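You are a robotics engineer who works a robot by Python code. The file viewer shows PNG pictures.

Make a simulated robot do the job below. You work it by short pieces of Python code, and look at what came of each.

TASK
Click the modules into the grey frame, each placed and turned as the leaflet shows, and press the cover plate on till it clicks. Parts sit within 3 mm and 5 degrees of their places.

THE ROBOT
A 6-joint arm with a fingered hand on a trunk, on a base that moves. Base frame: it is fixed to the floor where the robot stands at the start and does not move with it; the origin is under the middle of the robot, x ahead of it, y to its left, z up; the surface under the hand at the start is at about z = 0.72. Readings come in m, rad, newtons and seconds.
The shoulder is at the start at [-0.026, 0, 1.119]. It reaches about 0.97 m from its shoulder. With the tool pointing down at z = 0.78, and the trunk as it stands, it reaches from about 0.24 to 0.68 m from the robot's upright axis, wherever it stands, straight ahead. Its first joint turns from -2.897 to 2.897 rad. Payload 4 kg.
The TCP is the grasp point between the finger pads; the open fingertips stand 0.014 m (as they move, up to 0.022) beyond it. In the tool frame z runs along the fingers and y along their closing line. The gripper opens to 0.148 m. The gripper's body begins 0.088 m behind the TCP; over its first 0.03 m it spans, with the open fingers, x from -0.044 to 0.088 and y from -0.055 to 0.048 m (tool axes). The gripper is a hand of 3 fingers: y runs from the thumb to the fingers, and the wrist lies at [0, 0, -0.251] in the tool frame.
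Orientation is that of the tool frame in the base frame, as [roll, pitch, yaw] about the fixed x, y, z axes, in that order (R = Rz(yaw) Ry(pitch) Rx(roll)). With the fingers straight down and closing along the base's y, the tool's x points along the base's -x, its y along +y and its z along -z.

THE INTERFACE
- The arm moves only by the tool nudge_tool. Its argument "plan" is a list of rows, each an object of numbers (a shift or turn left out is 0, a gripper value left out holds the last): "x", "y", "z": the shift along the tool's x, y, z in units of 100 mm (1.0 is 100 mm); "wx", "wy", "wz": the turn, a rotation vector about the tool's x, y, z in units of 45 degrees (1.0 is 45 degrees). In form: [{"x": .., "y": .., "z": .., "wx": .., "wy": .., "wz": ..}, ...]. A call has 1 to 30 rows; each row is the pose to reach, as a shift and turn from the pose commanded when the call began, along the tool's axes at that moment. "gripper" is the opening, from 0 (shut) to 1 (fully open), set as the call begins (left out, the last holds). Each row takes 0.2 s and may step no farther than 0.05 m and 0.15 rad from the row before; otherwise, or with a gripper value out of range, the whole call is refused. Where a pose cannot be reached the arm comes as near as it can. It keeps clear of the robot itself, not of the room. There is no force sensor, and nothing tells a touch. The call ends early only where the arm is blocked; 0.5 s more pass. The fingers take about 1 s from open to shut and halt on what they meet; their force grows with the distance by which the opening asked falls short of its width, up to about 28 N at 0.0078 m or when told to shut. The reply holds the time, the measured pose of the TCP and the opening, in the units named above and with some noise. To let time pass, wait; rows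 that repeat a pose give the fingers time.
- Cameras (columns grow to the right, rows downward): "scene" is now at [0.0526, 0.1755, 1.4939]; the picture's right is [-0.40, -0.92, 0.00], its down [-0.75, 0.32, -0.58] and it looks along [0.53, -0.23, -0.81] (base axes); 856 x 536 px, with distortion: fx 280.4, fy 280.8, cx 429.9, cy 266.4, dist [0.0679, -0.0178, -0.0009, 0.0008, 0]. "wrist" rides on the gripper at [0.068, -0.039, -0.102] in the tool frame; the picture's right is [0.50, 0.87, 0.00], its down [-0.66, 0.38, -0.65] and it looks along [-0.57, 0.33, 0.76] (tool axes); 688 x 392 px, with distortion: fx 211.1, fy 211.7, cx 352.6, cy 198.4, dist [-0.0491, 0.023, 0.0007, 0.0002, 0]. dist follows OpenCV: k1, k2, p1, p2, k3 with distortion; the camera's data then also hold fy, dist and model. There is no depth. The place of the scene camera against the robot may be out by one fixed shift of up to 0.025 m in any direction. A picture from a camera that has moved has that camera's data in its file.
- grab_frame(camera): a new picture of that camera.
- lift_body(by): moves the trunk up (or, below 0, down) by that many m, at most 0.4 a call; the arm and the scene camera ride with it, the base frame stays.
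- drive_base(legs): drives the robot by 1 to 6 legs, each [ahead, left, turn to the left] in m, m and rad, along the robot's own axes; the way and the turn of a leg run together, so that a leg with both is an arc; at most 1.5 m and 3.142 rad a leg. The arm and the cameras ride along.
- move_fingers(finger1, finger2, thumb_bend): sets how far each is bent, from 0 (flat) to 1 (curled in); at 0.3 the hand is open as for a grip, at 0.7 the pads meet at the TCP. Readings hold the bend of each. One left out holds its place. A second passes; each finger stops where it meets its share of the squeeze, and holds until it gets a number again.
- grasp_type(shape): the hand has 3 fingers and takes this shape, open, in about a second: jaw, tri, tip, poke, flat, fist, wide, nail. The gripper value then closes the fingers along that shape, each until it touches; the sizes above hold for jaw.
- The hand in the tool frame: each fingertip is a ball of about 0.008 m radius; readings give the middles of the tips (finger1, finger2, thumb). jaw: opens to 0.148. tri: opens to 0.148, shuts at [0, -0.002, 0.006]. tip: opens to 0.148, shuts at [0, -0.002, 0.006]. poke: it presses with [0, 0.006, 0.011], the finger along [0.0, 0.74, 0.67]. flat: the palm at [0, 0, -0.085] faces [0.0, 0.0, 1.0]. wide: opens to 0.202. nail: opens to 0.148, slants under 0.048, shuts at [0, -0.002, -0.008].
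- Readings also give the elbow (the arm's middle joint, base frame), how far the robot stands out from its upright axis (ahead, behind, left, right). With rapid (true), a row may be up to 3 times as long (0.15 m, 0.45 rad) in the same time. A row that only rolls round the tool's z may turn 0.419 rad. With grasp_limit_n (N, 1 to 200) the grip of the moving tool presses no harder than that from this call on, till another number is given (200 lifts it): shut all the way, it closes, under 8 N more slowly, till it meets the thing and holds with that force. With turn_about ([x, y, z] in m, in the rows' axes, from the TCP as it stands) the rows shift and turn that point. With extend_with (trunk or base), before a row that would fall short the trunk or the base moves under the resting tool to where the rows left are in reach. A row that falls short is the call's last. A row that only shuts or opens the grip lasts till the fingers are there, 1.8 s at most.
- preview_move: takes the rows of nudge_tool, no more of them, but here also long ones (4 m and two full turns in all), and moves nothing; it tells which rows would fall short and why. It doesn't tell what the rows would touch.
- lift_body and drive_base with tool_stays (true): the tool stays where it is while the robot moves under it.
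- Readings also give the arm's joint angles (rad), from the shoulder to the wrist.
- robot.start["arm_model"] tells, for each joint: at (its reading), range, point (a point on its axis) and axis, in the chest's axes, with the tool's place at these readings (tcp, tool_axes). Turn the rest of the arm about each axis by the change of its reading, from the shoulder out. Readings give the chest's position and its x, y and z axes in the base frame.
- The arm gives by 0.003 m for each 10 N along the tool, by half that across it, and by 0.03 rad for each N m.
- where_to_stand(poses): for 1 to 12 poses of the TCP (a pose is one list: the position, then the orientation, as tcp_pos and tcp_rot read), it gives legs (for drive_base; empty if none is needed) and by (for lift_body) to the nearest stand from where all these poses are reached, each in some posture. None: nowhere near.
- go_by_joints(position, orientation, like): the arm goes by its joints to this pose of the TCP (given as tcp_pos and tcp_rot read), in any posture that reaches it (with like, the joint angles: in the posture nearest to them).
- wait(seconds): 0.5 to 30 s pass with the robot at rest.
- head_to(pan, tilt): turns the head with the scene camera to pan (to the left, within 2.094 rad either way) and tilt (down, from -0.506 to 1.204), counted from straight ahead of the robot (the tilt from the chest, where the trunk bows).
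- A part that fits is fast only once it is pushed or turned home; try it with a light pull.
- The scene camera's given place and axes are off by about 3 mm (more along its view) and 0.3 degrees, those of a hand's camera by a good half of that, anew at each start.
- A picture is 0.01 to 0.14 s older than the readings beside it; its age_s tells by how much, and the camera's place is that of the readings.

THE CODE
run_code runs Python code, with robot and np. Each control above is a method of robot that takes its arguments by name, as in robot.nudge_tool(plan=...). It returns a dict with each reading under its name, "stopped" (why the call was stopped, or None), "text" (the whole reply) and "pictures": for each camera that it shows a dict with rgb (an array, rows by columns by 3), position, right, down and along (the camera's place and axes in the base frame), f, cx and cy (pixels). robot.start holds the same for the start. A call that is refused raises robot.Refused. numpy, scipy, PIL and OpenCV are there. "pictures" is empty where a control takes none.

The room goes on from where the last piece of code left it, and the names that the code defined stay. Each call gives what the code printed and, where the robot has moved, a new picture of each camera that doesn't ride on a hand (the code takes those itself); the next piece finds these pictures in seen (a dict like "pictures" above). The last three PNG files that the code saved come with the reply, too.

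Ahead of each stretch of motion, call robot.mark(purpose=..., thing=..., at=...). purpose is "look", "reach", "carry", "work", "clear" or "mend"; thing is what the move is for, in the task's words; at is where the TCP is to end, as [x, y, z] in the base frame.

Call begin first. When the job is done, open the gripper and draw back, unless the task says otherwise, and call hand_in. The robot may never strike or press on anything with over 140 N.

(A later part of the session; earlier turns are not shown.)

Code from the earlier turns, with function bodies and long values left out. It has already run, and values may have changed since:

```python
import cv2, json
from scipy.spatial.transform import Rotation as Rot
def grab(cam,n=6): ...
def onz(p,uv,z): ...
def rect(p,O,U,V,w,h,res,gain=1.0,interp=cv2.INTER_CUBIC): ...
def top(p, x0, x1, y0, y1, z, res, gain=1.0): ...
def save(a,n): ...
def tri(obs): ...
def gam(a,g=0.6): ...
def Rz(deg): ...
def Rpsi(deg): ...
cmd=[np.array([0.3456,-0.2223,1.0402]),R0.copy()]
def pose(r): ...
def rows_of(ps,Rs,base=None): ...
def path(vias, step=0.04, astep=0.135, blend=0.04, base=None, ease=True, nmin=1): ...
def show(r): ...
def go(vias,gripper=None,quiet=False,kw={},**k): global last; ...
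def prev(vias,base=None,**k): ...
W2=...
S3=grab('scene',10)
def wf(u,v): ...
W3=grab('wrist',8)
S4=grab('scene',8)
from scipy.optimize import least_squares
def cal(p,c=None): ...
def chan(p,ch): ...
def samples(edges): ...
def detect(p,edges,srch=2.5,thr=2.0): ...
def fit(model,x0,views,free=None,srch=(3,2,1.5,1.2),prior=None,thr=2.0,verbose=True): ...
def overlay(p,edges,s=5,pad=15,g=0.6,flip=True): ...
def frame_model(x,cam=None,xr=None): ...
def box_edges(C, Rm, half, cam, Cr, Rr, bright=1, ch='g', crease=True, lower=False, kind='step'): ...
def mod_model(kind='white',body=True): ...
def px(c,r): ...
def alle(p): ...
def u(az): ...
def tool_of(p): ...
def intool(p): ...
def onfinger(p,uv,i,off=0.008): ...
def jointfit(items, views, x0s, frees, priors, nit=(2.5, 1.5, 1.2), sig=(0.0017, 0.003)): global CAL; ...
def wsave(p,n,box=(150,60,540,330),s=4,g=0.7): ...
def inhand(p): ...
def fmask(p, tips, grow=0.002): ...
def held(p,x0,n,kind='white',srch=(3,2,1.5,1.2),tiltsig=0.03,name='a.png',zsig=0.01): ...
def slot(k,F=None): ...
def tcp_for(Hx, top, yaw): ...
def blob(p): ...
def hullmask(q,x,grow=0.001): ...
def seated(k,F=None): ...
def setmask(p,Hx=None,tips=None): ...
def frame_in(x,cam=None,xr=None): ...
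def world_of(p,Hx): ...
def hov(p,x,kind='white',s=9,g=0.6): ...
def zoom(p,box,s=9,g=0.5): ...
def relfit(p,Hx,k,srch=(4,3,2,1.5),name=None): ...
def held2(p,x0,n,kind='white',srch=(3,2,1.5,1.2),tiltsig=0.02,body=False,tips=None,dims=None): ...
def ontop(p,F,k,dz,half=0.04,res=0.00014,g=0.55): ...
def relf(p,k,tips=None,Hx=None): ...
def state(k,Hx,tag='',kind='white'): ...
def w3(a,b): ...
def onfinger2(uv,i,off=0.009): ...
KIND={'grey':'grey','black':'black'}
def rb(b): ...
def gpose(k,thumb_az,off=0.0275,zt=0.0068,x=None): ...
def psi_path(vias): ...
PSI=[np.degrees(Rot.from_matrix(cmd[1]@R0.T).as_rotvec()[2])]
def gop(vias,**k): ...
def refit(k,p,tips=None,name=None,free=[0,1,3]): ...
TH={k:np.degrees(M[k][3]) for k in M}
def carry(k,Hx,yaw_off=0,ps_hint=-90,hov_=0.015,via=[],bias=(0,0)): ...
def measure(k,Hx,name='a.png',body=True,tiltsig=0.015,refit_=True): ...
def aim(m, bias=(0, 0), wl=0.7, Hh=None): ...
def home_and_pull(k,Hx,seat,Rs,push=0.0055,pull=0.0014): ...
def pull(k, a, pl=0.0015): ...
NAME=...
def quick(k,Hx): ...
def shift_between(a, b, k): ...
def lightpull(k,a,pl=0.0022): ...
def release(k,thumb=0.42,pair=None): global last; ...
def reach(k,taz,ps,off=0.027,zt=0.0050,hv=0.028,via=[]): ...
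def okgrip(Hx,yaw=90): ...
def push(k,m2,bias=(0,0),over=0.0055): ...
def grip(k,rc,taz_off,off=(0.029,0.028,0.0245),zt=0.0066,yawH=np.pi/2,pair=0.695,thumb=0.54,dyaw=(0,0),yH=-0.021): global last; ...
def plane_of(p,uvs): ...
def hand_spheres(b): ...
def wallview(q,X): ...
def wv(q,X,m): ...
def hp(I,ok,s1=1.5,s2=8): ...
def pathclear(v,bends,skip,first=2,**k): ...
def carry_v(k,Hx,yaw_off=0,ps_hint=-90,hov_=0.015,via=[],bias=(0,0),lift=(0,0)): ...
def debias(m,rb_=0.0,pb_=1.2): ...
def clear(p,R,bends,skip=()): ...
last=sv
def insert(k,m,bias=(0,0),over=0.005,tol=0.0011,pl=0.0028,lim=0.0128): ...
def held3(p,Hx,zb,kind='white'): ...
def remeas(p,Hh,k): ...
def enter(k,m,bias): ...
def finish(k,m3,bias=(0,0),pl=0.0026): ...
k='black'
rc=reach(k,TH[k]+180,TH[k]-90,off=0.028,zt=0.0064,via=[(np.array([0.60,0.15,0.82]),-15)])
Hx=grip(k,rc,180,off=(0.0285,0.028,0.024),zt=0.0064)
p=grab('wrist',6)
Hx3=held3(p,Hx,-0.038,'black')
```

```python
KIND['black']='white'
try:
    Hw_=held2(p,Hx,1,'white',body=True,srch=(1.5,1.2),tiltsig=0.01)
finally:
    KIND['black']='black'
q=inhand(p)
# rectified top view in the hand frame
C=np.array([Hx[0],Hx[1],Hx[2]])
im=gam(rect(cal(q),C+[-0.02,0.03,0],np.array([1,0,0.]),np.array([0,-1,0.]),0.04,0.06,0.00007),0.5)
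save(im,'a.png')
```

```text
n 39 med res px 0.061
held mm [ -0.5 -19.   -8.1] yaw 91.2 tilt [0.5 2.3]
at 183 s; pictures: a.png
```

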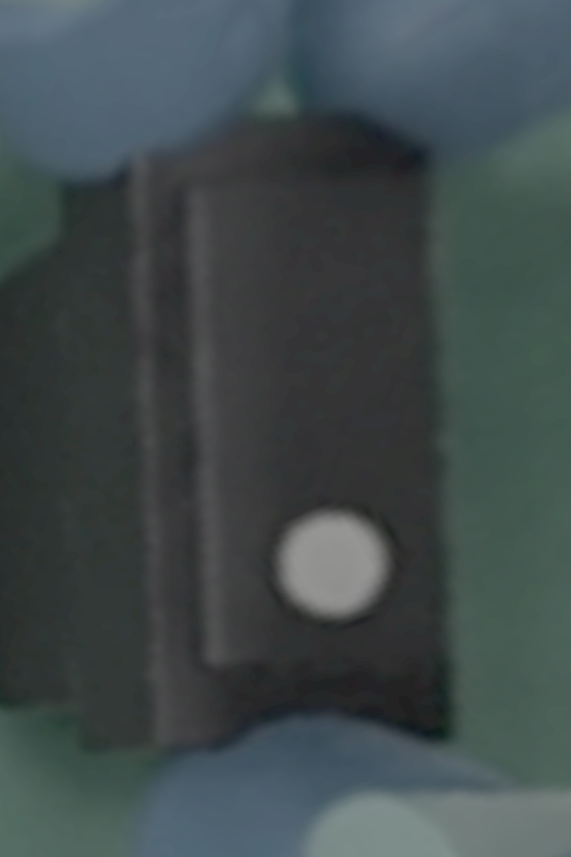

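```python
Hx=Hx.copy(); Hx[:3]=[-0.0017,-0.01965,-0.0064]; Hx[3]=np.radians(91.5); Hx[10:]=np.radians([-0.8,1.2])
v=carry_v(k,Hx,0,-90,0.017,bias=(0.0008,0.0018),lift=(-0.012,0))
v[0]=(v[0][0]+[0,0,0.012],v[0][1])
print(v)
robot.mark(purpose="carry",thing=NAME[k],at=list(v[-1][0]))
gop(v,step=0.035,blend=0.025)
m=measure(k,Hx)
```

```text
[(array([0.66953762, 0.1534226 , 0.8305    ]), np.float64(1.719032395815006)), (array([0.37176718, 0.14476722, 0.8385    ]), np.float64(-89.95301395314678)), (array([0.37176718, 0.14476722, 0.8225    ]), np.float64(-89.95301395314678))]
t 186.3 stop None tcp [0.3717 0.1455 0.8229] err mm [-0.1  0.7  0.4] deg [0.06 0.32 0.08] grip 0.0409 bend [0.68, 0.68, 0.5] q [0.115, 0.48, 0.0, 2.297, 0.075, 0.234, -0.192]
n 39 med res px 0.038
held mm [ -1.5 -19.8  -6.6] yaw 90.9 tilt [-0.1  1.8]
n 43 med res px 0.11
frame [0.3861 0.1362 0.7692] [ 1.63 -0.05  0.03] seat - module mm [  1.    0.8 -36.9] dyaw 0.5
top err [  1.    0.8 -36.9] bottom err [2.1 0.7] lean deg [ 2.1 -0.1] hand over frame 55.4 cmd 54.2
at 186 s; pictures: scene, a.png
```

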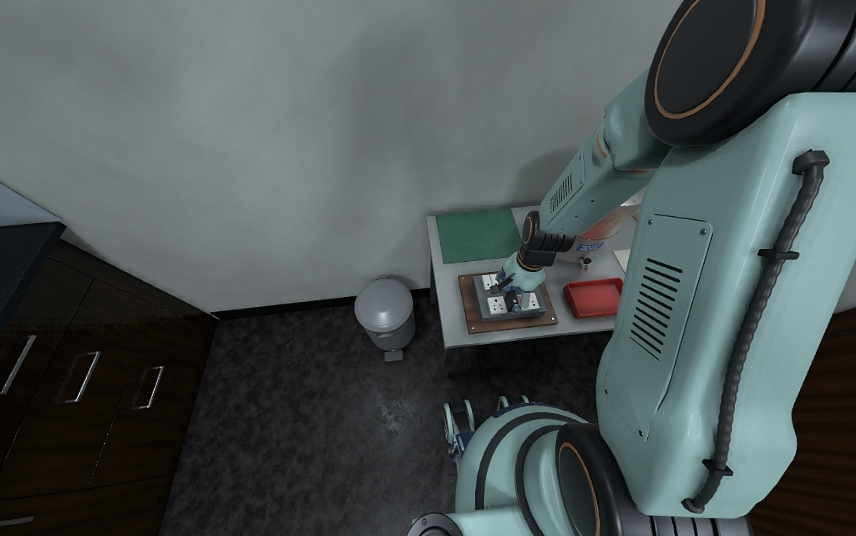

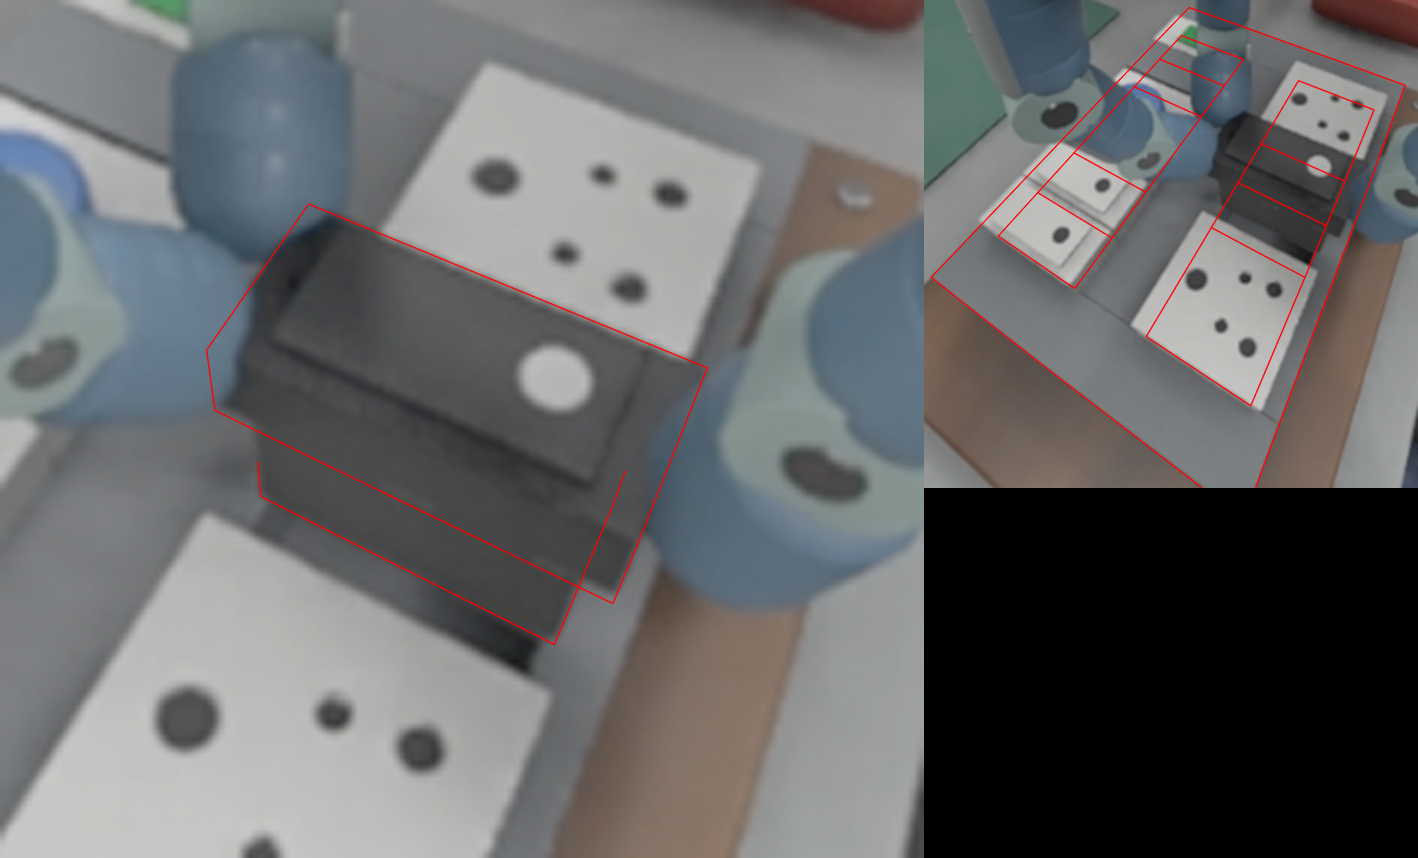

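```python
m=debias(m,0.0,0.8); print(np.degrees(m[5][:2]))
m3=enter(k,m,(0.0,-0.0001)); print(type(m3))
```

```text
[ 1.28502182 -0.10121647]
n 41 med res px 0.104
frame [0.3866 0.1359 0.7688] [ 1.59  0.07 -0.05] seat - module mm [ -0.7  -0.  -21.5] dyaw -0.0
top err [ -0.7  -0.  -21.6] bottom err [-0.5  0.1] lean deg [0.4 0.2] hand over frame 40.3 cmd 40.2
n 37 med res px 0.105
frame [0.3869 0.1362 0.7678] [ 1.65  0.04 -0.06] seat - module mm [-0.3  0.1 -7.1] dyaw 0.0
top err [-0.3  0.1 -7.1] bottom err [-0.1  0.2] lean deg [0.4 0. ] hand over frame 25.9 cmd 24.7
deflection 0.0011686971651898581
<class 'tuple'>
at 189 s; pictures: scene, a.png
```

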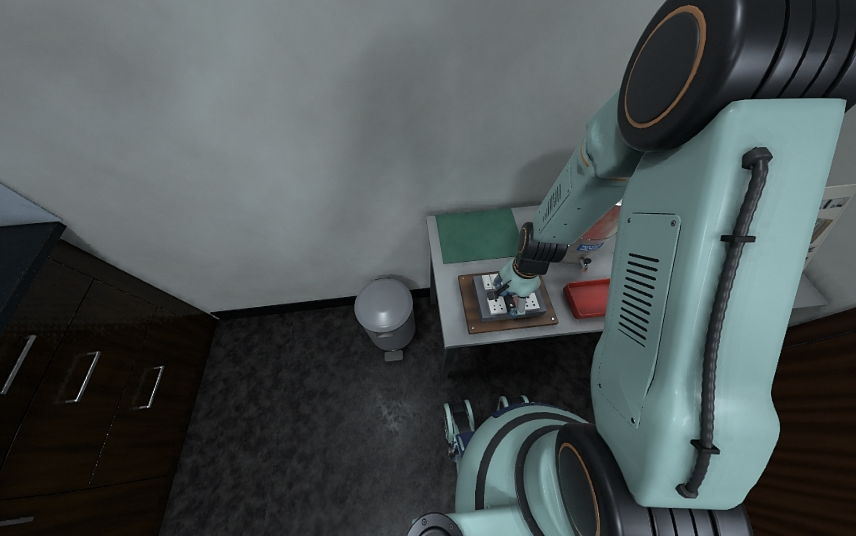

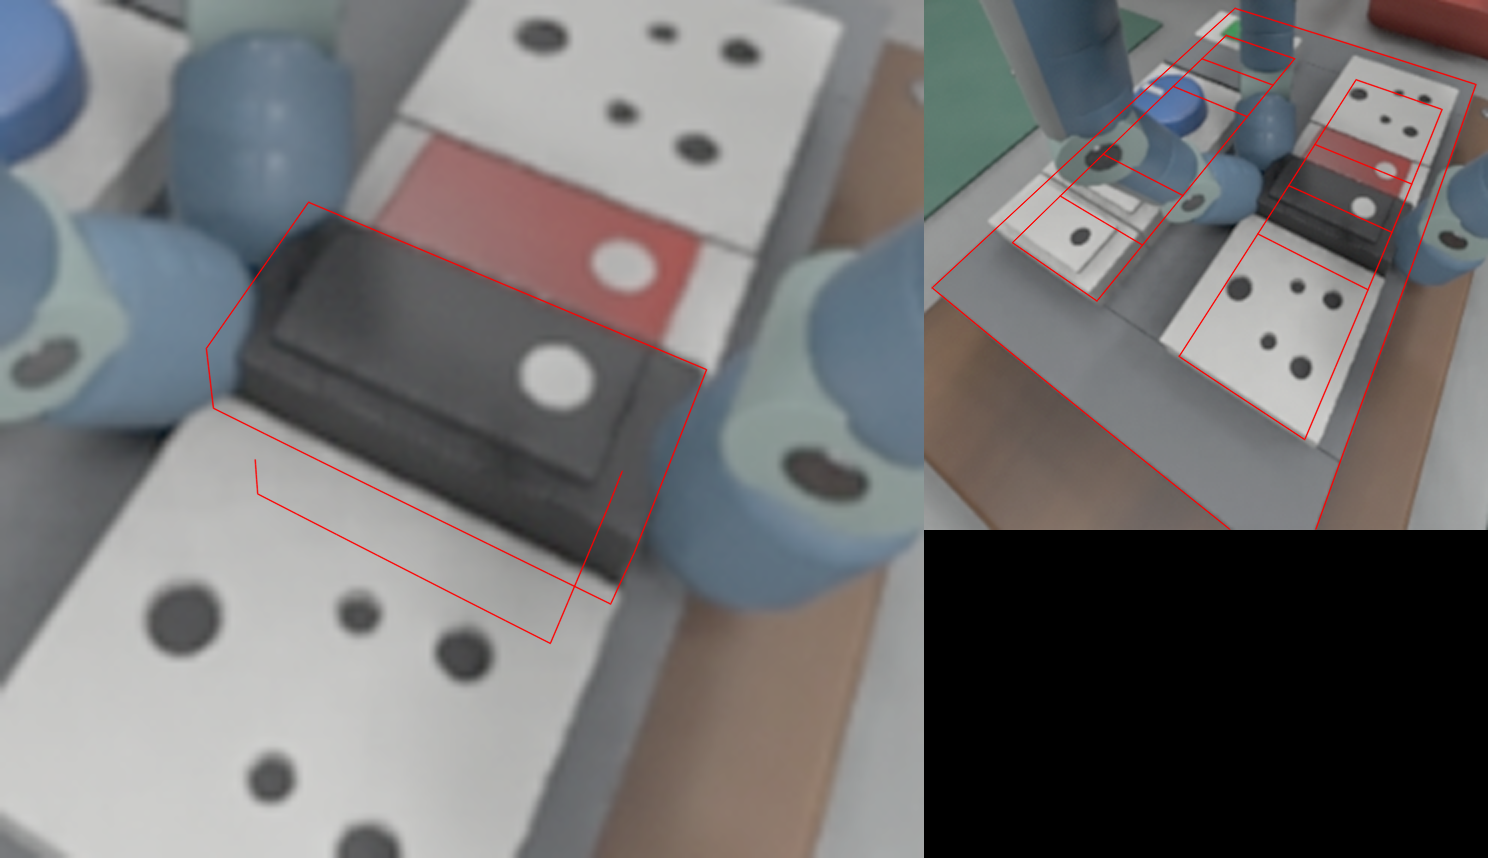

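```python
a,b=finish(k,m3)
```

```text
[[0.0079, 0.0088, 0.0055], [-0.0084, 0.0087, 0.0057], [0.0004, -0.0472, 0.0073]]
hand over frame 16.8 cmd 12.0  deflection 4.8  held top 10.2
hand over frame 19.0 cmd 19.4  deflection -0.4  held top 12.4
top shifted mm [ 0.42 -0.28] match 0.991
at 191 s; pictures: scene, b.png
```

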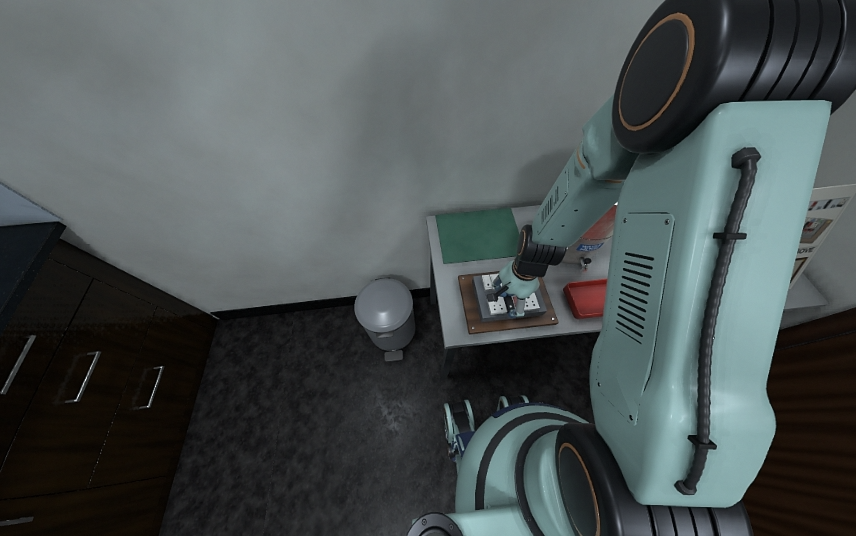

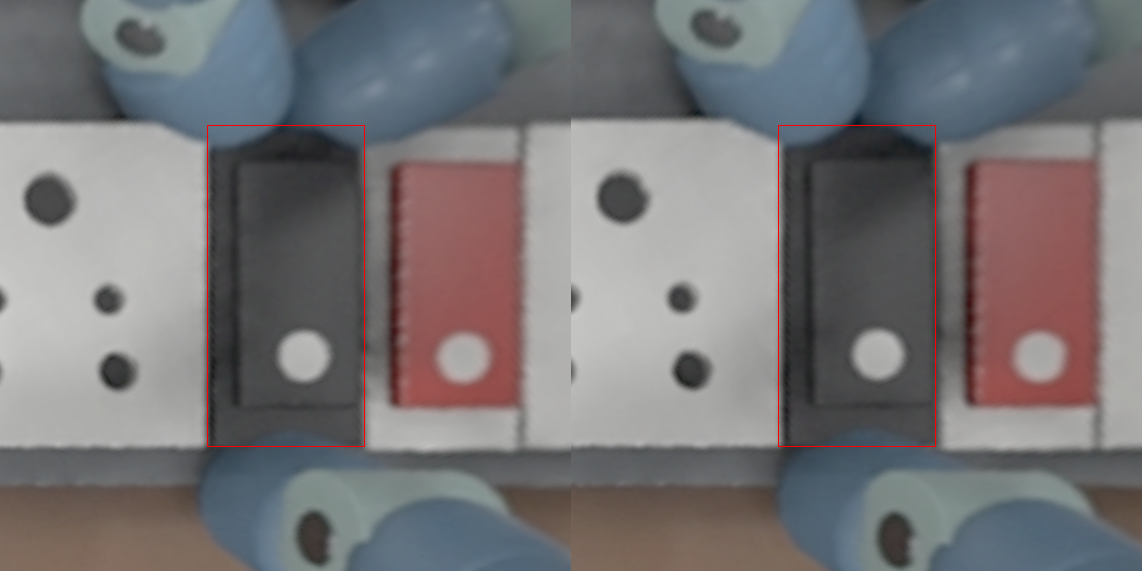

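```python
release('black',0.395,0.665)
print(last['text'])
print(robot.start['arm_model'])
print({k_:v_ for k_,v_ in last.items() if k_ not in('pictures','text')})
```

```text
[0.66, 0.66, 0.4] [[0.0123, 0.0097, 0.0068], [-0.0119, 0.0096, 0.0065], [0.0003, -0.0685, 0.0053]]
time_s: 191.5
tcp_pos: [0.3715, 0.1459, 0.7882]
tcp_rot: [3.129, 0.001, 1.584]
grip_width: 0.0636
shape: fingers
bend: [0.66, 0.66, 0.4]
fingertips: [[0.0123, 0.0097, 0.0068], [-0.0119, 0.0096, 0.0065], [0.0003, -0.0685, 0.0053]]
joint angles: [0.112, 0.581, 0.0, 2.29, 0.141, 0.122, -0.264]
elbow: [0.2849, 0.1586, 1.3768]
trunk travel left (down, up): [-0.27, 0.047]
robot x, y, heading: [0.0375, 0.1867, 0.002]
stands out: [0.381, 0.282, 0.341, 0.26]
chest position: [-0.0174, 0.1861, 1.1238]
chest axes: [[0.9904, 0.0, -0.1379], [0.0, 1.0, 0.0], [0.1379, 0.0, 0.9904]]
head pan, tilt: [-0.099, 1.051]
{'at': [0.57212, 0.15097, 0.0, 1.95651, 0.0939, 0.91979, -2.19562], 'range': [[-2.86234, 2.86234], [-1.46608, 2.05949], [0.0, 0.0], [0.03491, 2.56563], [-2.86234, 2.86234], [-2.00713, 2.00713], [-3.00197, 3.00197]], 'point': [[0.03, 0.0, -0.1675], [0.03, 0.0, 0.0], [0.0442, -0.0091, 0.111], [0.109, -0.0508, 0.3644], [0.2052, -0.1128, 0.3406], [0.375, -0.2222, 0.2204], [0.3847, -0.2222, 0.1511]], 'axis': [[0.0, 0.0, -1.0], [0.5414, 0.8408, 0.0], [0.0, 0.0, 0.0], [0.5414, 0.8408, 0.0], [0.7226, -0.4653, -0.5113], [0.5793, 0.8111, 0.0806], [0.1379, 0.0, -0.9904]], 'slides': [False, False, False, False, False, False, False], 'tcp': [0.4096, -0.2222, -0.0279], 'tool_axes': [[-0.9904, 0.0, -0.1379], [0.0, 1.0, 0.0], [0.1379, 0.0, -0.9904]]}
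{'stopped': None, 'time_s': 191.5, 'tcp_pos': [0.3715, 0.1459, 0.7882], 'tcp_rot': [3.129, 0.001, 1.584], 'grip_width': 0.0636, 'shape': 'fingers', 'bend': [0.66, 0.66, 0.4], 'fingertips': [[0.0123, 0.0097, 0.0068], [-0.0119, 0.0096, 0.0065], [0.0003, -0.0685, 0.0053]], 'joint angles': [0.112, 0.581, 0.0, 2.29, 0.141, 0.122, -0.264], 'elbow': [0.2849, 0.1586, 1.3768], 'trunk travel left (down, up)': [-0.27, 0.047], 'robot x, y, heading': [0.0375, 0.1867, 0.002], 'stands out': [0.381, 0.282, 0.341, 0.26], 'chest position': [-0.0174, 0.1861, 1.1238], 'chest axes': [[0.9904, 0.0, -0.1379], [0.0, 1.0, 0.0], [0.1379, 0.0, 0.9904]], 'head pan, tilt': [-0.099, 1.051]}
at 192 s; pictures: scene
```

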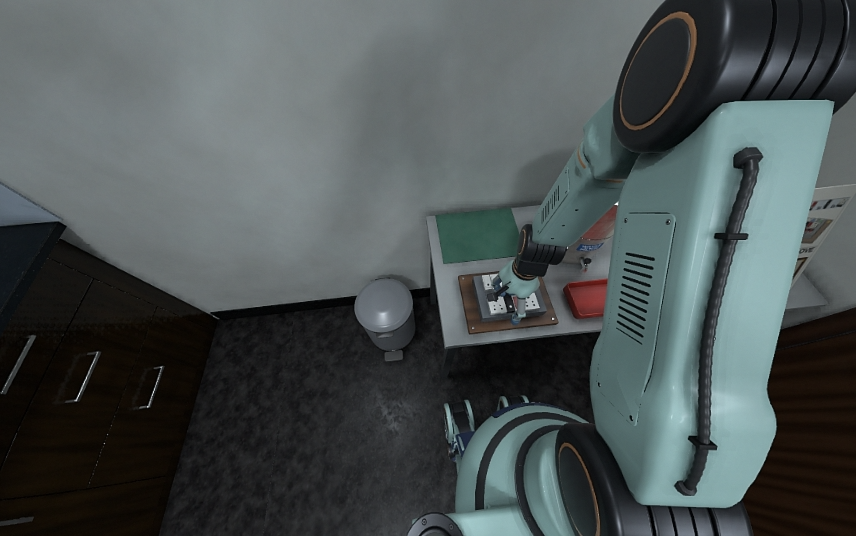

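```python
for n_,P_ in(('W2',W2),('W3',W3)): print(n_,P_['position'],P_['along'])
save(cv2.resize(W2['rgb'],None,fx=2,fy=2,interpolation=cv2.INTER_CUBIC),'a.png')
save(top(W2,0.5,0.8,-0.82,-0.36,0.748,0.0005,1.0),'b.png')
```

```text
W2 [ 0.4256 -0.2863  1.1887] [ 0.5385 -0.3755 -0.7543]
W3 [0.3405 0.0968 1.1413] [ 0.6451 -0.1139 -0.7556]
at 192 s; pictures: a.png, b.png
```

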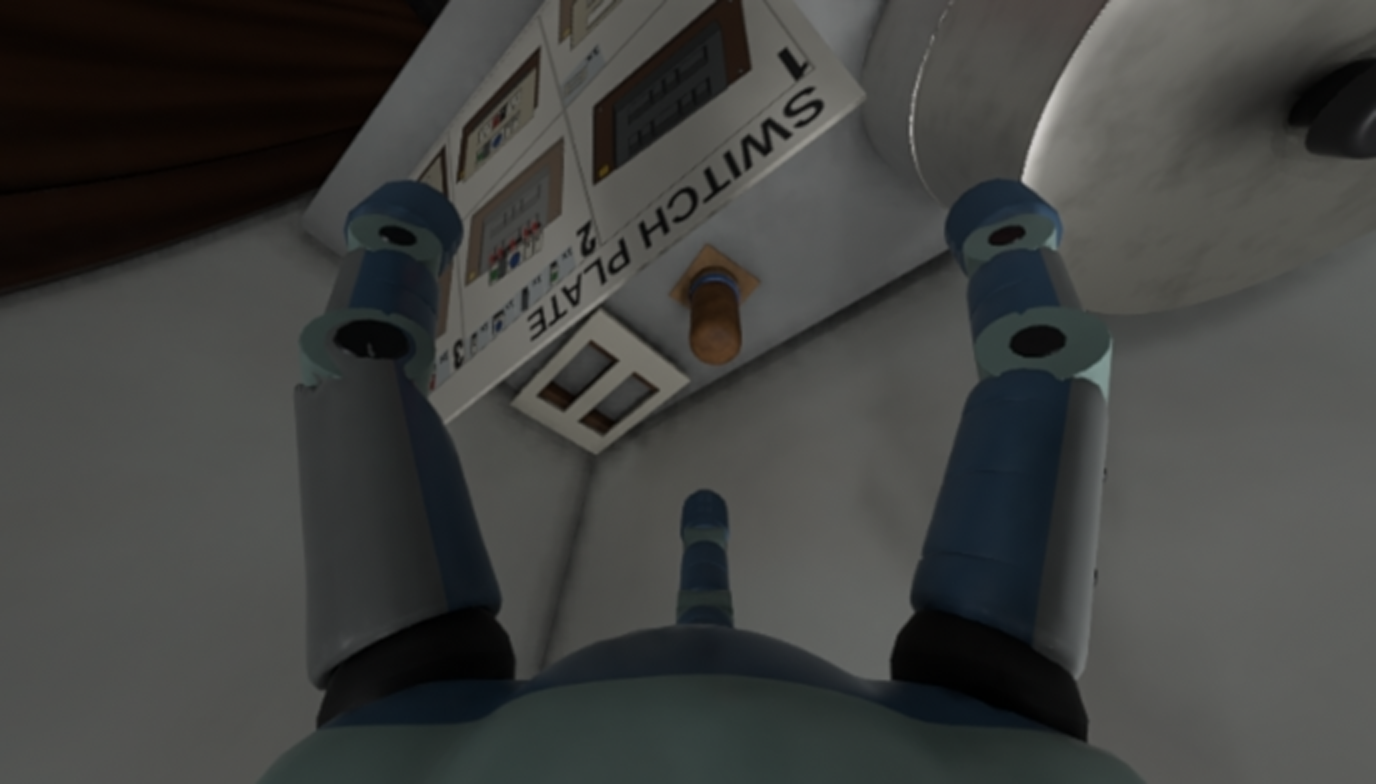

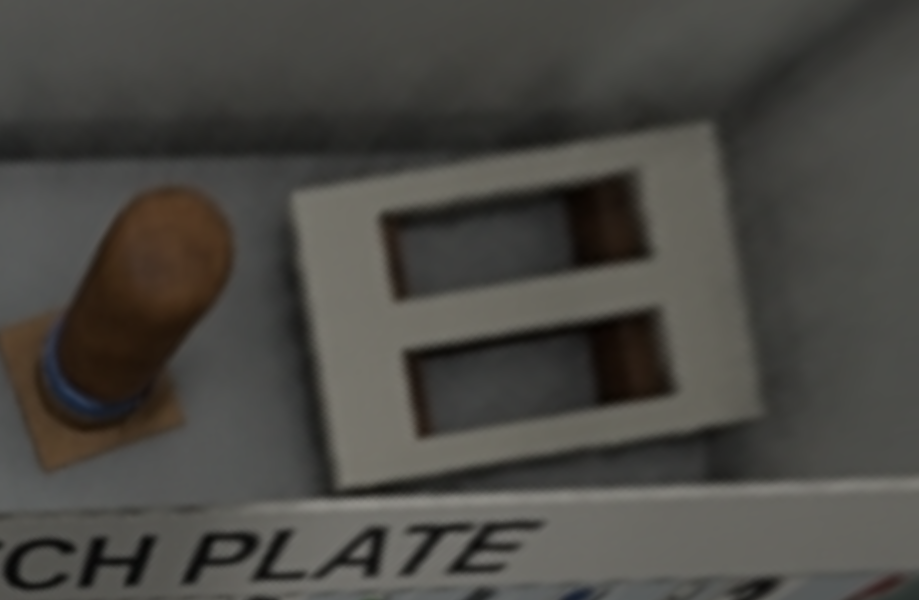

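```python
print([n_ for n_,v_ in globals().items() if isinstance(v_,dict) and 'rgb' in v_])
for n_ in ('S3','S4'): print(n_,globals()[n_]['position'],globals()[n_]['along'])
s0=robot.start['pictures']['scene']
save(gam(s0['rgb'],0.6),'a.png'); save(gam(S3['rgb'],0.6),'b.png'); save(gam(S4['rgb'],0.6),'c.png')
def pl(p,ps): return list(map(float,p))+list(map(float,Rot.from_matrix(Rpsi(ps)).as_euler('xyz')))
for ps,ps2 in((10,1.5),(-170,-178.5)):
    r=robot.where_to_stand(poses=[pl([0.647,-0.621,0.745],ps),pl([0.647,-0.621,1.08],ps),pl([0.387,0.135,0.775],ps2)]); print(r['text'] if isinstance(r,dict) else r)
```

```text
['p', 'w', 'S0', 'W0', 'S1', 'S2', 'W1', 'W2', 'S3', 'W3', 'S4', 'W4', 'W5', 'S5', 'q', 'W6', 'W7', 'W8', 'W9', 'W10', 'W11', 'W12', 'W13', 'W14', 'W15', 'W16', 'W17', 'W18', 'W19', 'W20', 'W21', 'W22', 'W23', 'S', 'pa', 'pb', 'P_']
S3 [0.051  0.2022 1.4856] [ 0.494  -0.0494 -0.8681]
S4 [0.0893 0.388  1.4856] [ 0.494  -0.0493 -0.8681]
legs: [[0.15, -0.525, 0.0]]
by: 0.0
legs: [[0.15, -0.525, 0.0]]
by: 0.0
at 192 s; pictures: scene, a.png, b.png, c.png
```

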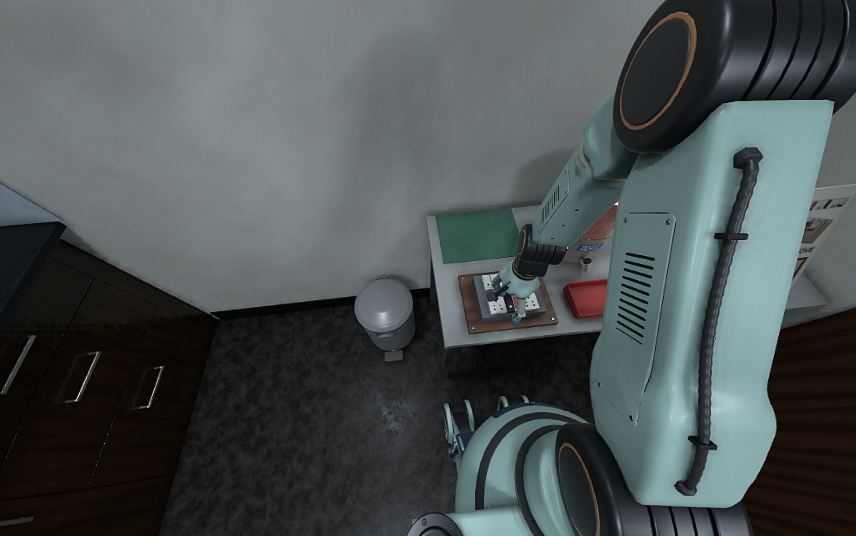

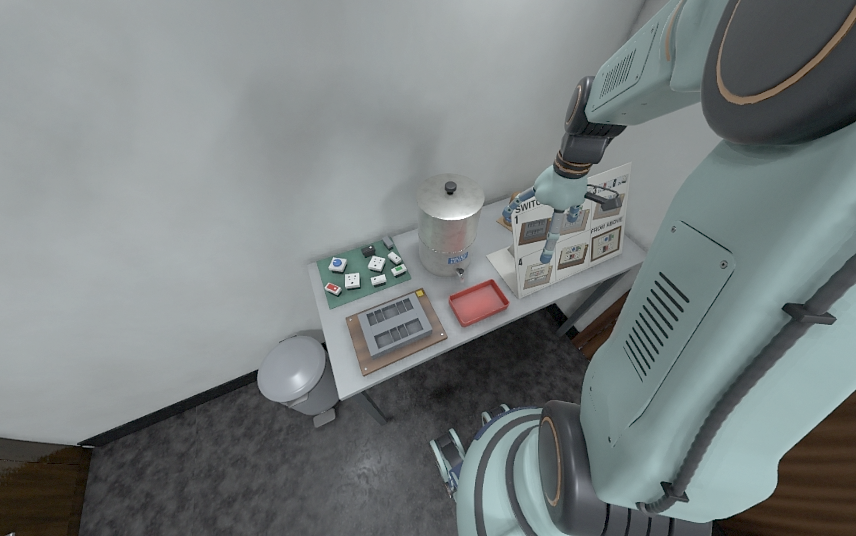

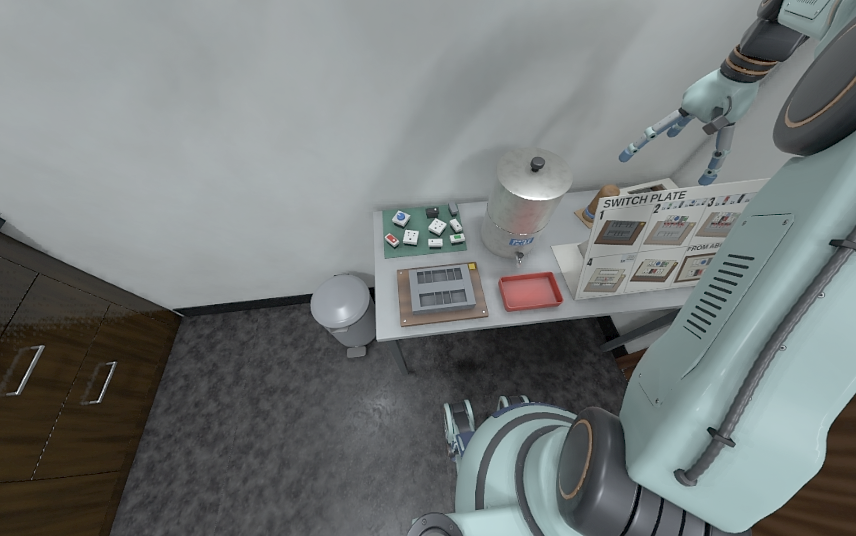

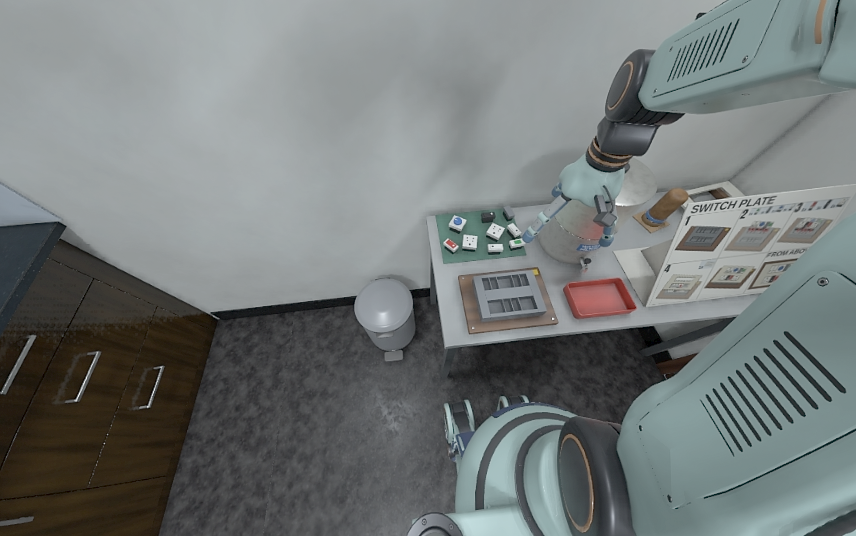

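```python
AM=robot.start['arm_model']
def chest(r=None):
    r=r or last; return np.array(r['chest position']),np.array(r['chest axes']).T
def FK(q,cp,cR):
    P=[np.array(x,float) for x in AM['point']]+[np.array(AM['tcp'],float)]; A=[np.array(x,float) for x in AM['axis']]; T=np.array(AM['tool_axes']).T
    for i in range(7):
        if np.linalg.norm(A[i])<0.5: continue
        Rj=Rot.from_rotvec(A[i]/np.linalg.norm(A[i])*(q[i]-AM['at'][i])).as_matrix()
        for j in range(i+1,8): P[j]=P[i]+Rj@(P[j]-P[i])
        for j in range(i+1,7): A[j]=Rj@A[j]
        T=Rj@T
    return np.array([cp+cR@p_ for p_ in P]),cR@T
cp,cR=chest(); P_,T_=FK(last['joint angles'],cp,cR); print(np.round(P_,3),np.round(T_,3),np.round(cmd[1],3))
fr=[0,1,3,4,5,6]
def IK(p,R,cp,cR,q0):
    def f(z):
        q=np.zeros(7); q[fr]=z; P,T=FK(q,cp,cR); return np.r_[P[-1]-p,0.2*Rot.from_matrix(T.T@R).as_rotvec()]
    lo,hi=np.array(AM['range'])[fr].T
    s=least_squares(f,np.clip(np.array(q0)[fr],lo+1e-3,hi-1e-3),bounds=(lo,hi)); q=np.zeros(7); q[fr]=s.x
    return q,np.linalg.norm(s.fun),FK(q,cp,cR)[0]
off=cp-[0.0375,0.1867,0]
def leafdist(P):
    # nearest distance of forearm line (elbow->wrist->tcp) to the leaflet's top edge
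    L=np.linspace([0.481,-0.243,0.979],[0.493,-0.66,0.979],60)
    F=np.vstack([np.linspace(P[3],P[4],10),np.linspace(P[4],P[5],30)]); H=np.vstack([np.linspace(P[5],P[6],5),np.linspace(P[6],P[7],20)])
    return [round(np.linalg.norm(X[:,None]-L[None],axis=2).min(),3) for X in(F,H)]
for bx,by,dz in[(0.04,-0.35,0),(0.08,-0.35,0),(0.08,-0.38,0),(0.10,-0.38,0),(0.12,-0.35,0),(0.08,-0.38,-0.05),(0.08,-0.38,0.04)]:
    c=off+[bx,by,dz]
    for p,ps,q7 in(([0.647,-0.621,0.742],10,-2.2),([0.647,-0.621,1.08],10,-2.2),([0.387,0.135,0.772],1.5,-0.6)):
        az=-np.arctan2(p[1]-by,p[0]-bx)
        q,e,P=IK(np.array(p),Rpsi(ps),c,cR,[az,1,0,1.2,0,0.9,q7]); print(bx,by,dz,p[2],np.round(q,2),round(e,4),leafdist(P))
```

```text
[[-0.011  0.186  0.954]
 [ 0.012  0.186  1.12 ]
 [ 0.086  0.179  1.204]
 [ 0.286  0.16   1.376]
 [ 0.338  0.152  1.272]
 [ 0.369  0.145  1.039]
 [ 0.37   0.145  0.969]
 [ 0.372  0.145  0.788]] [[-0.013  1.     0.013]
 [ 1.     0.013  0.   ]
 [ 0.     0.013 -1.   ]] [[-0.008  1.     0.013]
 [ 1.     0.008 -0.001]
 [-0.001  0.013 -1.   ]]
0.04 -0.35 0 0.742 [ 0.4   1.27  0.    0.74  0.06  1.01 -2.17] 0.0 [np.float64(0.101), np.float64(0.155)]
0.04 -0.35 0 1.08 [ 0.43  0.94  0.    0.44  0.06  1.64 -2.16] 0.0 [np.float64(0.328), np.float64(0.185)]
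0.04 -0.35 0 0.772 [-0.9   1.02  0.    1.3  -0.16  0.74 -0.58] 0.0 [np.float64(0.361), np.float64(0.39)]
0.08 -0.35 0 0.742 [ 0.42  1.14  0.    1.04  0.08  0.84 -2.21] 0.0 [np.float64(0.12), np.float64(0.155)]
0.08 -0.35 0 1.08 [ 0.45  0.71  0.    0.88  0.06  1.43 -2.2 ] 0.0 [np.float64(0.372), np.float64(0.185)]
0.08 -0.35 0 0.772 [-0.96  0.98  0.    1.42 -0.18  0.67 -0.5 ] 0.0 [np.float64(0.363), np.float64(0.39)]
0.08 -0.38 0 0.742 [ 0.38  1.11  0.    1.11  0.07  0.8  -2.17] 0.0 [np.float64(0.124), np.float64(0.155)]
0.08 -0.38 0 1.08 [ 0.41  0.66  0.    0.97  0.06  1.39 -2.16] 0.0 [np.float64(0.376), np.float64(0.185)]
0.08 -0.38 0 0.772 [-0.98  1.03  0.    1.29 -0.17  0.75 -0.49] 0.0 [np.float64(0.354), np.float64(0.39)]
0.1 -0.38 0 0.742 [ 0.39  1.06  0.    1.22  0.08  0.73 -2.19] 0.0 [np.float64(0.13), np.float64(0.155)]
0.1 -0.38 0 1.08 [ 0.42  0.59  0.    1.09  0.06  1.33 -2.18] 0.0 [np.float64(0.38), np.float64(0.185)]
0.1 -0.38 0 0.772 [-1.01  1.01  0.    1.35 -0.18  0.72 -0.45] 0.0 [np.float64(0.355), np.float64(0.39)]
0.12 -0.35 0 0.742 [ 0.45  1.05  0.    1.25  0.09  0.71 -2.26] 0.0 [np.float64(0.133), np.float64(0.155)]
0.12 -0.35 0 1.08 [ 0.48  0.58  0.    1.12  0.07  1.32 -2.24] 0.0 [np.float64(0.381), np.float64(0.185)]
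0.12 -0.35 0 0.772 [-1.01  0.94  0.    1.52 -0.2   0.62 -0.42] 0.0 [np.float64(0.364), np.float64(0.39)]
0.08 -0.38 -0.05 0.742 [ 0.38  1.01  0.    1.16  0.07  0.85 -2.17] 0.0 [np.float64(0.119), np.float64(0.155)]
0.08 -0.38 -0.05 1.08 [ 0.41  0.66  0.    0.82  0.06  1.53 -2.16] 0.0 [np.float64(0.358), np.float64(0.185)]
0.08 -0.38 -0.05 0.772 [-0.99  0.94  0.    1.32 -0.16  0.81 -0.5 ] 0.0 [np.float64(0.347), np.float64(0.39)]
0.08 -0.38 0.04 0.742 [ 0.38  1.19  0.    1.05  0.07  0.77 -2.17] 0.0 [np.float64(0.126), np.float64(0.155)]
0.08 -0.38 0.04 1.08 [ 0.4   0.68  0.    1.05  0.06  1.29 -2.16] 0.0 [np.float64(0.382), np.float64(0.185)]
0.08 -0.38 0.04 0.772 [-0.98  1.12  0.    1.25 -0.18  0.71 -0.49] 0.0 [np.float64(0.358), np.float64(0.39)]
at 192 s; pictures: none, as the robot has not moved
```

```python
WF0=grab('wrist',6)
v=[(cmd[0]+[0,0,0.06],PSI[0]),(np.array([0.44,0.135,1.09]),-90)]
r=prev(psi_path(v),step=0.045,blend=0.03)
robot.mark(purpose="clear",thing=NAME['black'],at=list(v[-1][0]))
gop(v,step=0.045,blend=0.03)
WF1=grab('wrist',6); SF1=grab('scene',6)
save(top(WF1,0.28,0.50,0.0,0.27,0.780,0.0003,1.0),'a.png')
```

```text
8 every row is in reach
fingertips at the last pose, as now bent (base frame): [[0.45, 0.147, 1.083], [0.45, 0.123, 1.083], [0.372, 0.135, 1.084]]
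t 193.6 stop None tcp [0.4387 0.1339 1.092 ] err mm [-1.3 -1.1  2. ] deg [0.11 0.21 0.18] grip 0.0613 bend [0.66, 0.66, 0.41] q [0.131, 0.063, 0.0, 1.888, 0.023, 1.056, -0.145]
at 194 s; pictures: scene, a.png
```

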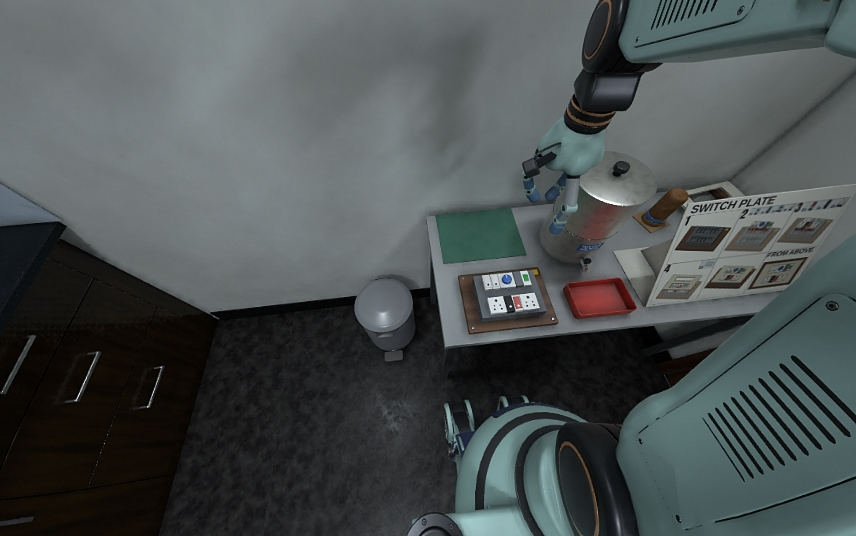

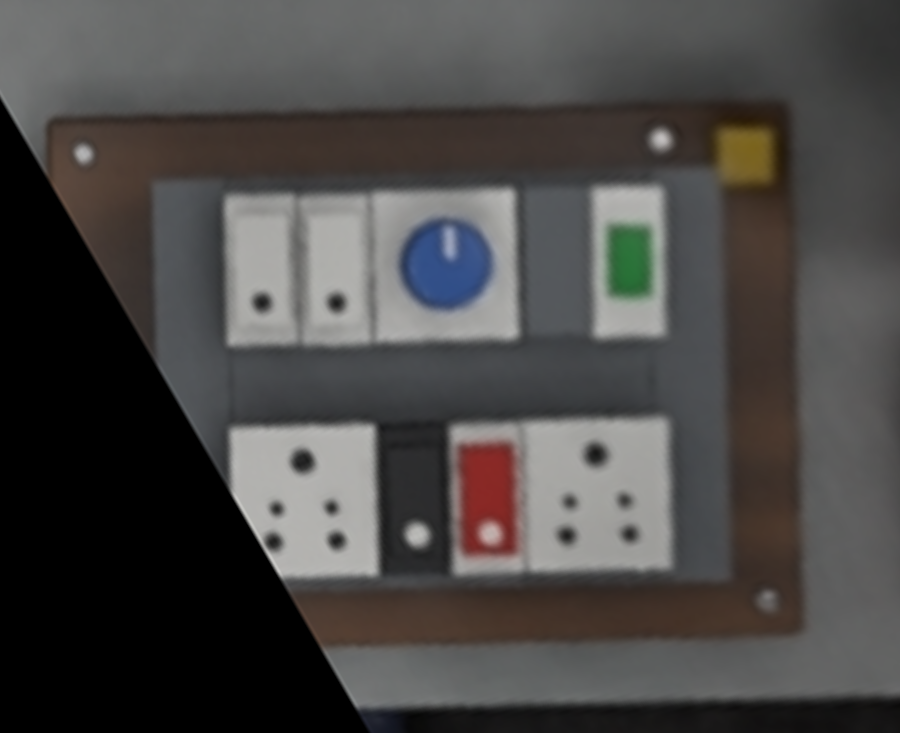

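```python
robot.mark(purpose="reach",thing="cover plate",at=[0.48,-0.42,1.09])
last=robot.drive_base(legs=[[0.043,-0.557,0.0]]); print(last['text'])
last=robot.grasp_type(shape='wide'); print(last['text'])
cmd[0],cmd[1]=pose(last); print(cmd)
WC1=grab('wrist',8); SC1=grab('scene',8)
save(cv2.resize(gam(WC1['rgb'],0.7),None,fx=2,fy=2,interpolation=cv2.INTER_CUBIC),'a.png')
save(gam(top(WC1,0.5,0.8,-0.82,-0.36,0.748,0.0005,1.0),0.7),'b.png')
```

```text
time_s: 199.1
tcp_pos: [0.4808, -0.4245, 1.0898]
tcp_rot: [-3.14, 0.0, 1.57]
grip_width: 0.0613
shape: fingers
bend: [0.66, 0.66, 0.41]
fingertips: [[0.0128, 0.0075, 0.0054], [-0.0129, 0.0084, 0.0062], [-0.0001, -0.0672, 0.0059]]
joint angles: [0.129, 0.063, 0.0, 1.888, 0.023, 1.056, -0.145]
elbow: [0.1668, -0.3837, 1.4783]
trunk travel left (down, up): [-0.27, 0.047]
robot x, y, heading: [0.08, -0.3736, -0.004]
stands out: [0.45, 0.282, 0.341, 0.26]
chest position: [0.0243, -0.3722, 1.1236]
chest axes: [[0.9904, -0.0046, -0.1379], [0.0046, 1.0, -0.0003], [0.1379, -0.0004, 0.9905]]
head pan, tilt: [-0.099, 1.051]
time_s: 200.0
tcp_pos: [0.4808, -0.425, 1.0898]
tcp_rot: [-3.14, 0.0, 1.57]
grip_width: 0.1668
shape: wide
bend: [0.07, 0.07, 0.32]
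fingertips: [[0.0931, 0.0538, -0.0098], [-0.0927, 0.0537, -0.0109], [-0.0004, -0.1035, -0.0074]]
joint angles: [0.129, 0.063, 0.0, 1.888, 0.023, 1.056, -0.145]
elbow: [0.1668, -0.3837, 1.4783]
trunk travel left (down, up): [-0.27, 0.047]
robot x, y, heading: [0.08, -0.3738, -0.004]
stands out: [0.468, 0.282, 0.341, 0.26]
chest position: [0.0243, -0.3727, 1.1236]
chest axes: [[0.9904, -0.0045, -0.1378], [0.0046, 1.0, 0.0], [0.1378, -0.0006, 0.9905]]
head pan, tilt: [-0.099, 1.051]
[array([ 0.4808, -0.425 ,  1.0898]), array([[ 7.96326711e-04,  9.99998415e-01, -1.59265241e-03],
       [ 9.99999683e-01, -7.96325701e-04,  1.26827206e-06],
       [ 2.16840434e-19, -1.59265292e-03, -9.99998732e-01]])]
at 200 s; pictures: scene, a.png, b.png
```

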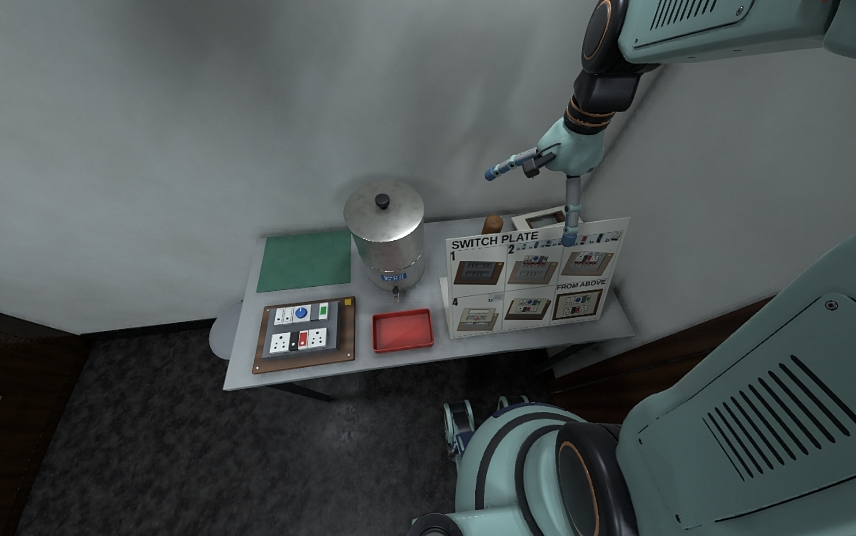

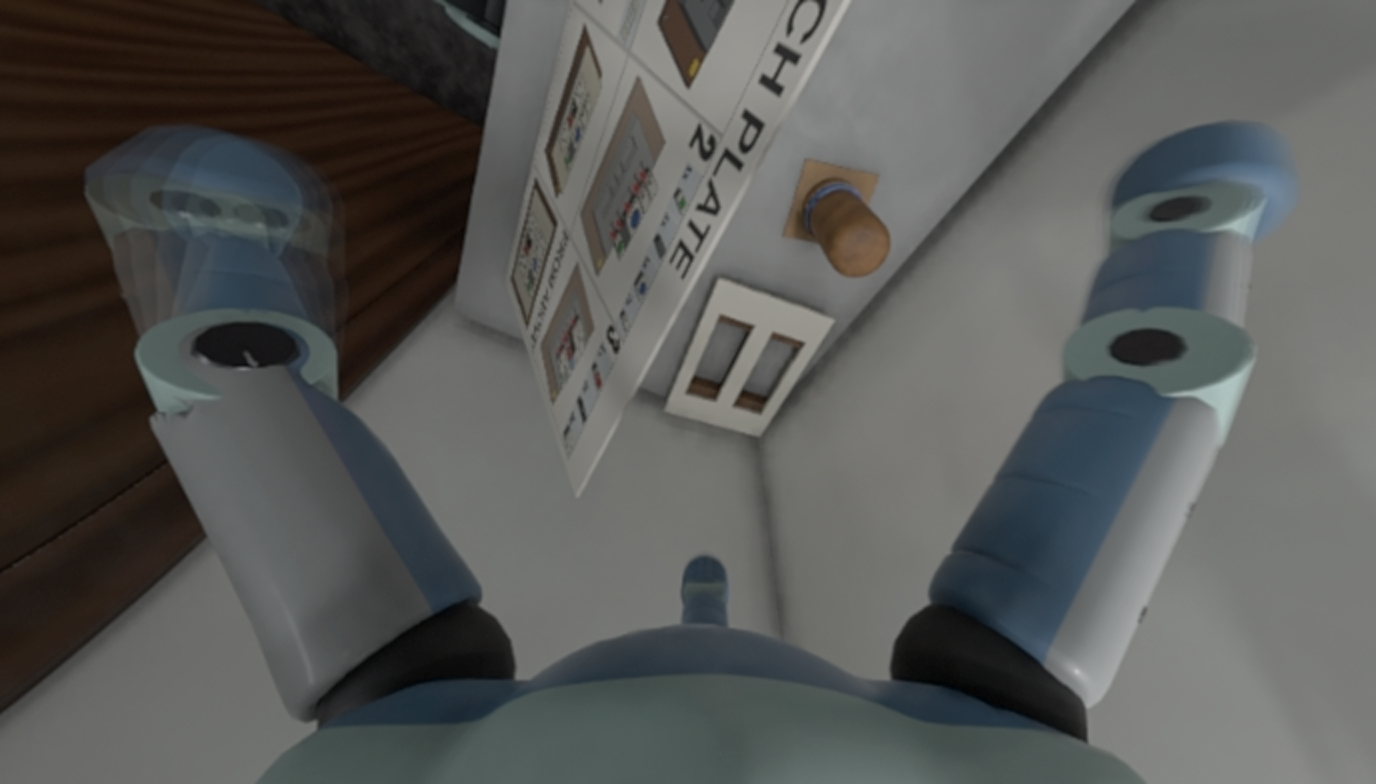

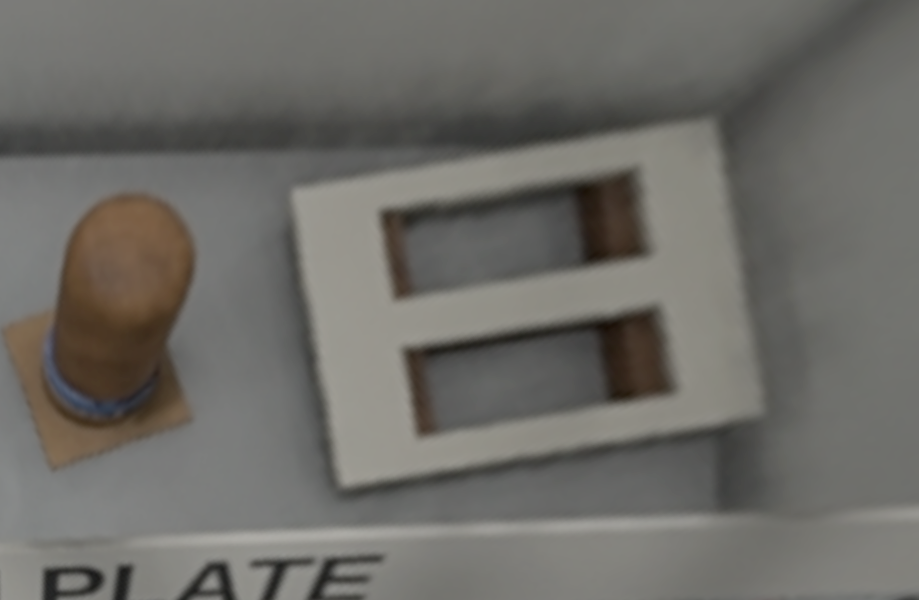

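```python
WC1=grab('wrist',10); SC1=grab('scene',10)
save(cv2.resize(gam(WC1['rgb'],0.7),None,fx=2,fy=2,interpolation=cv2.INTER_CUBIC),'a.png')
save(cv2.resize(gam(SC1['rgb'][60:360,420:720],0.7),None,fx=4,fy=4,interpolation=cv2.INTER_CUBIC),'b.png')
```

```text
at 200 s; pictures: a.png, b.png
```

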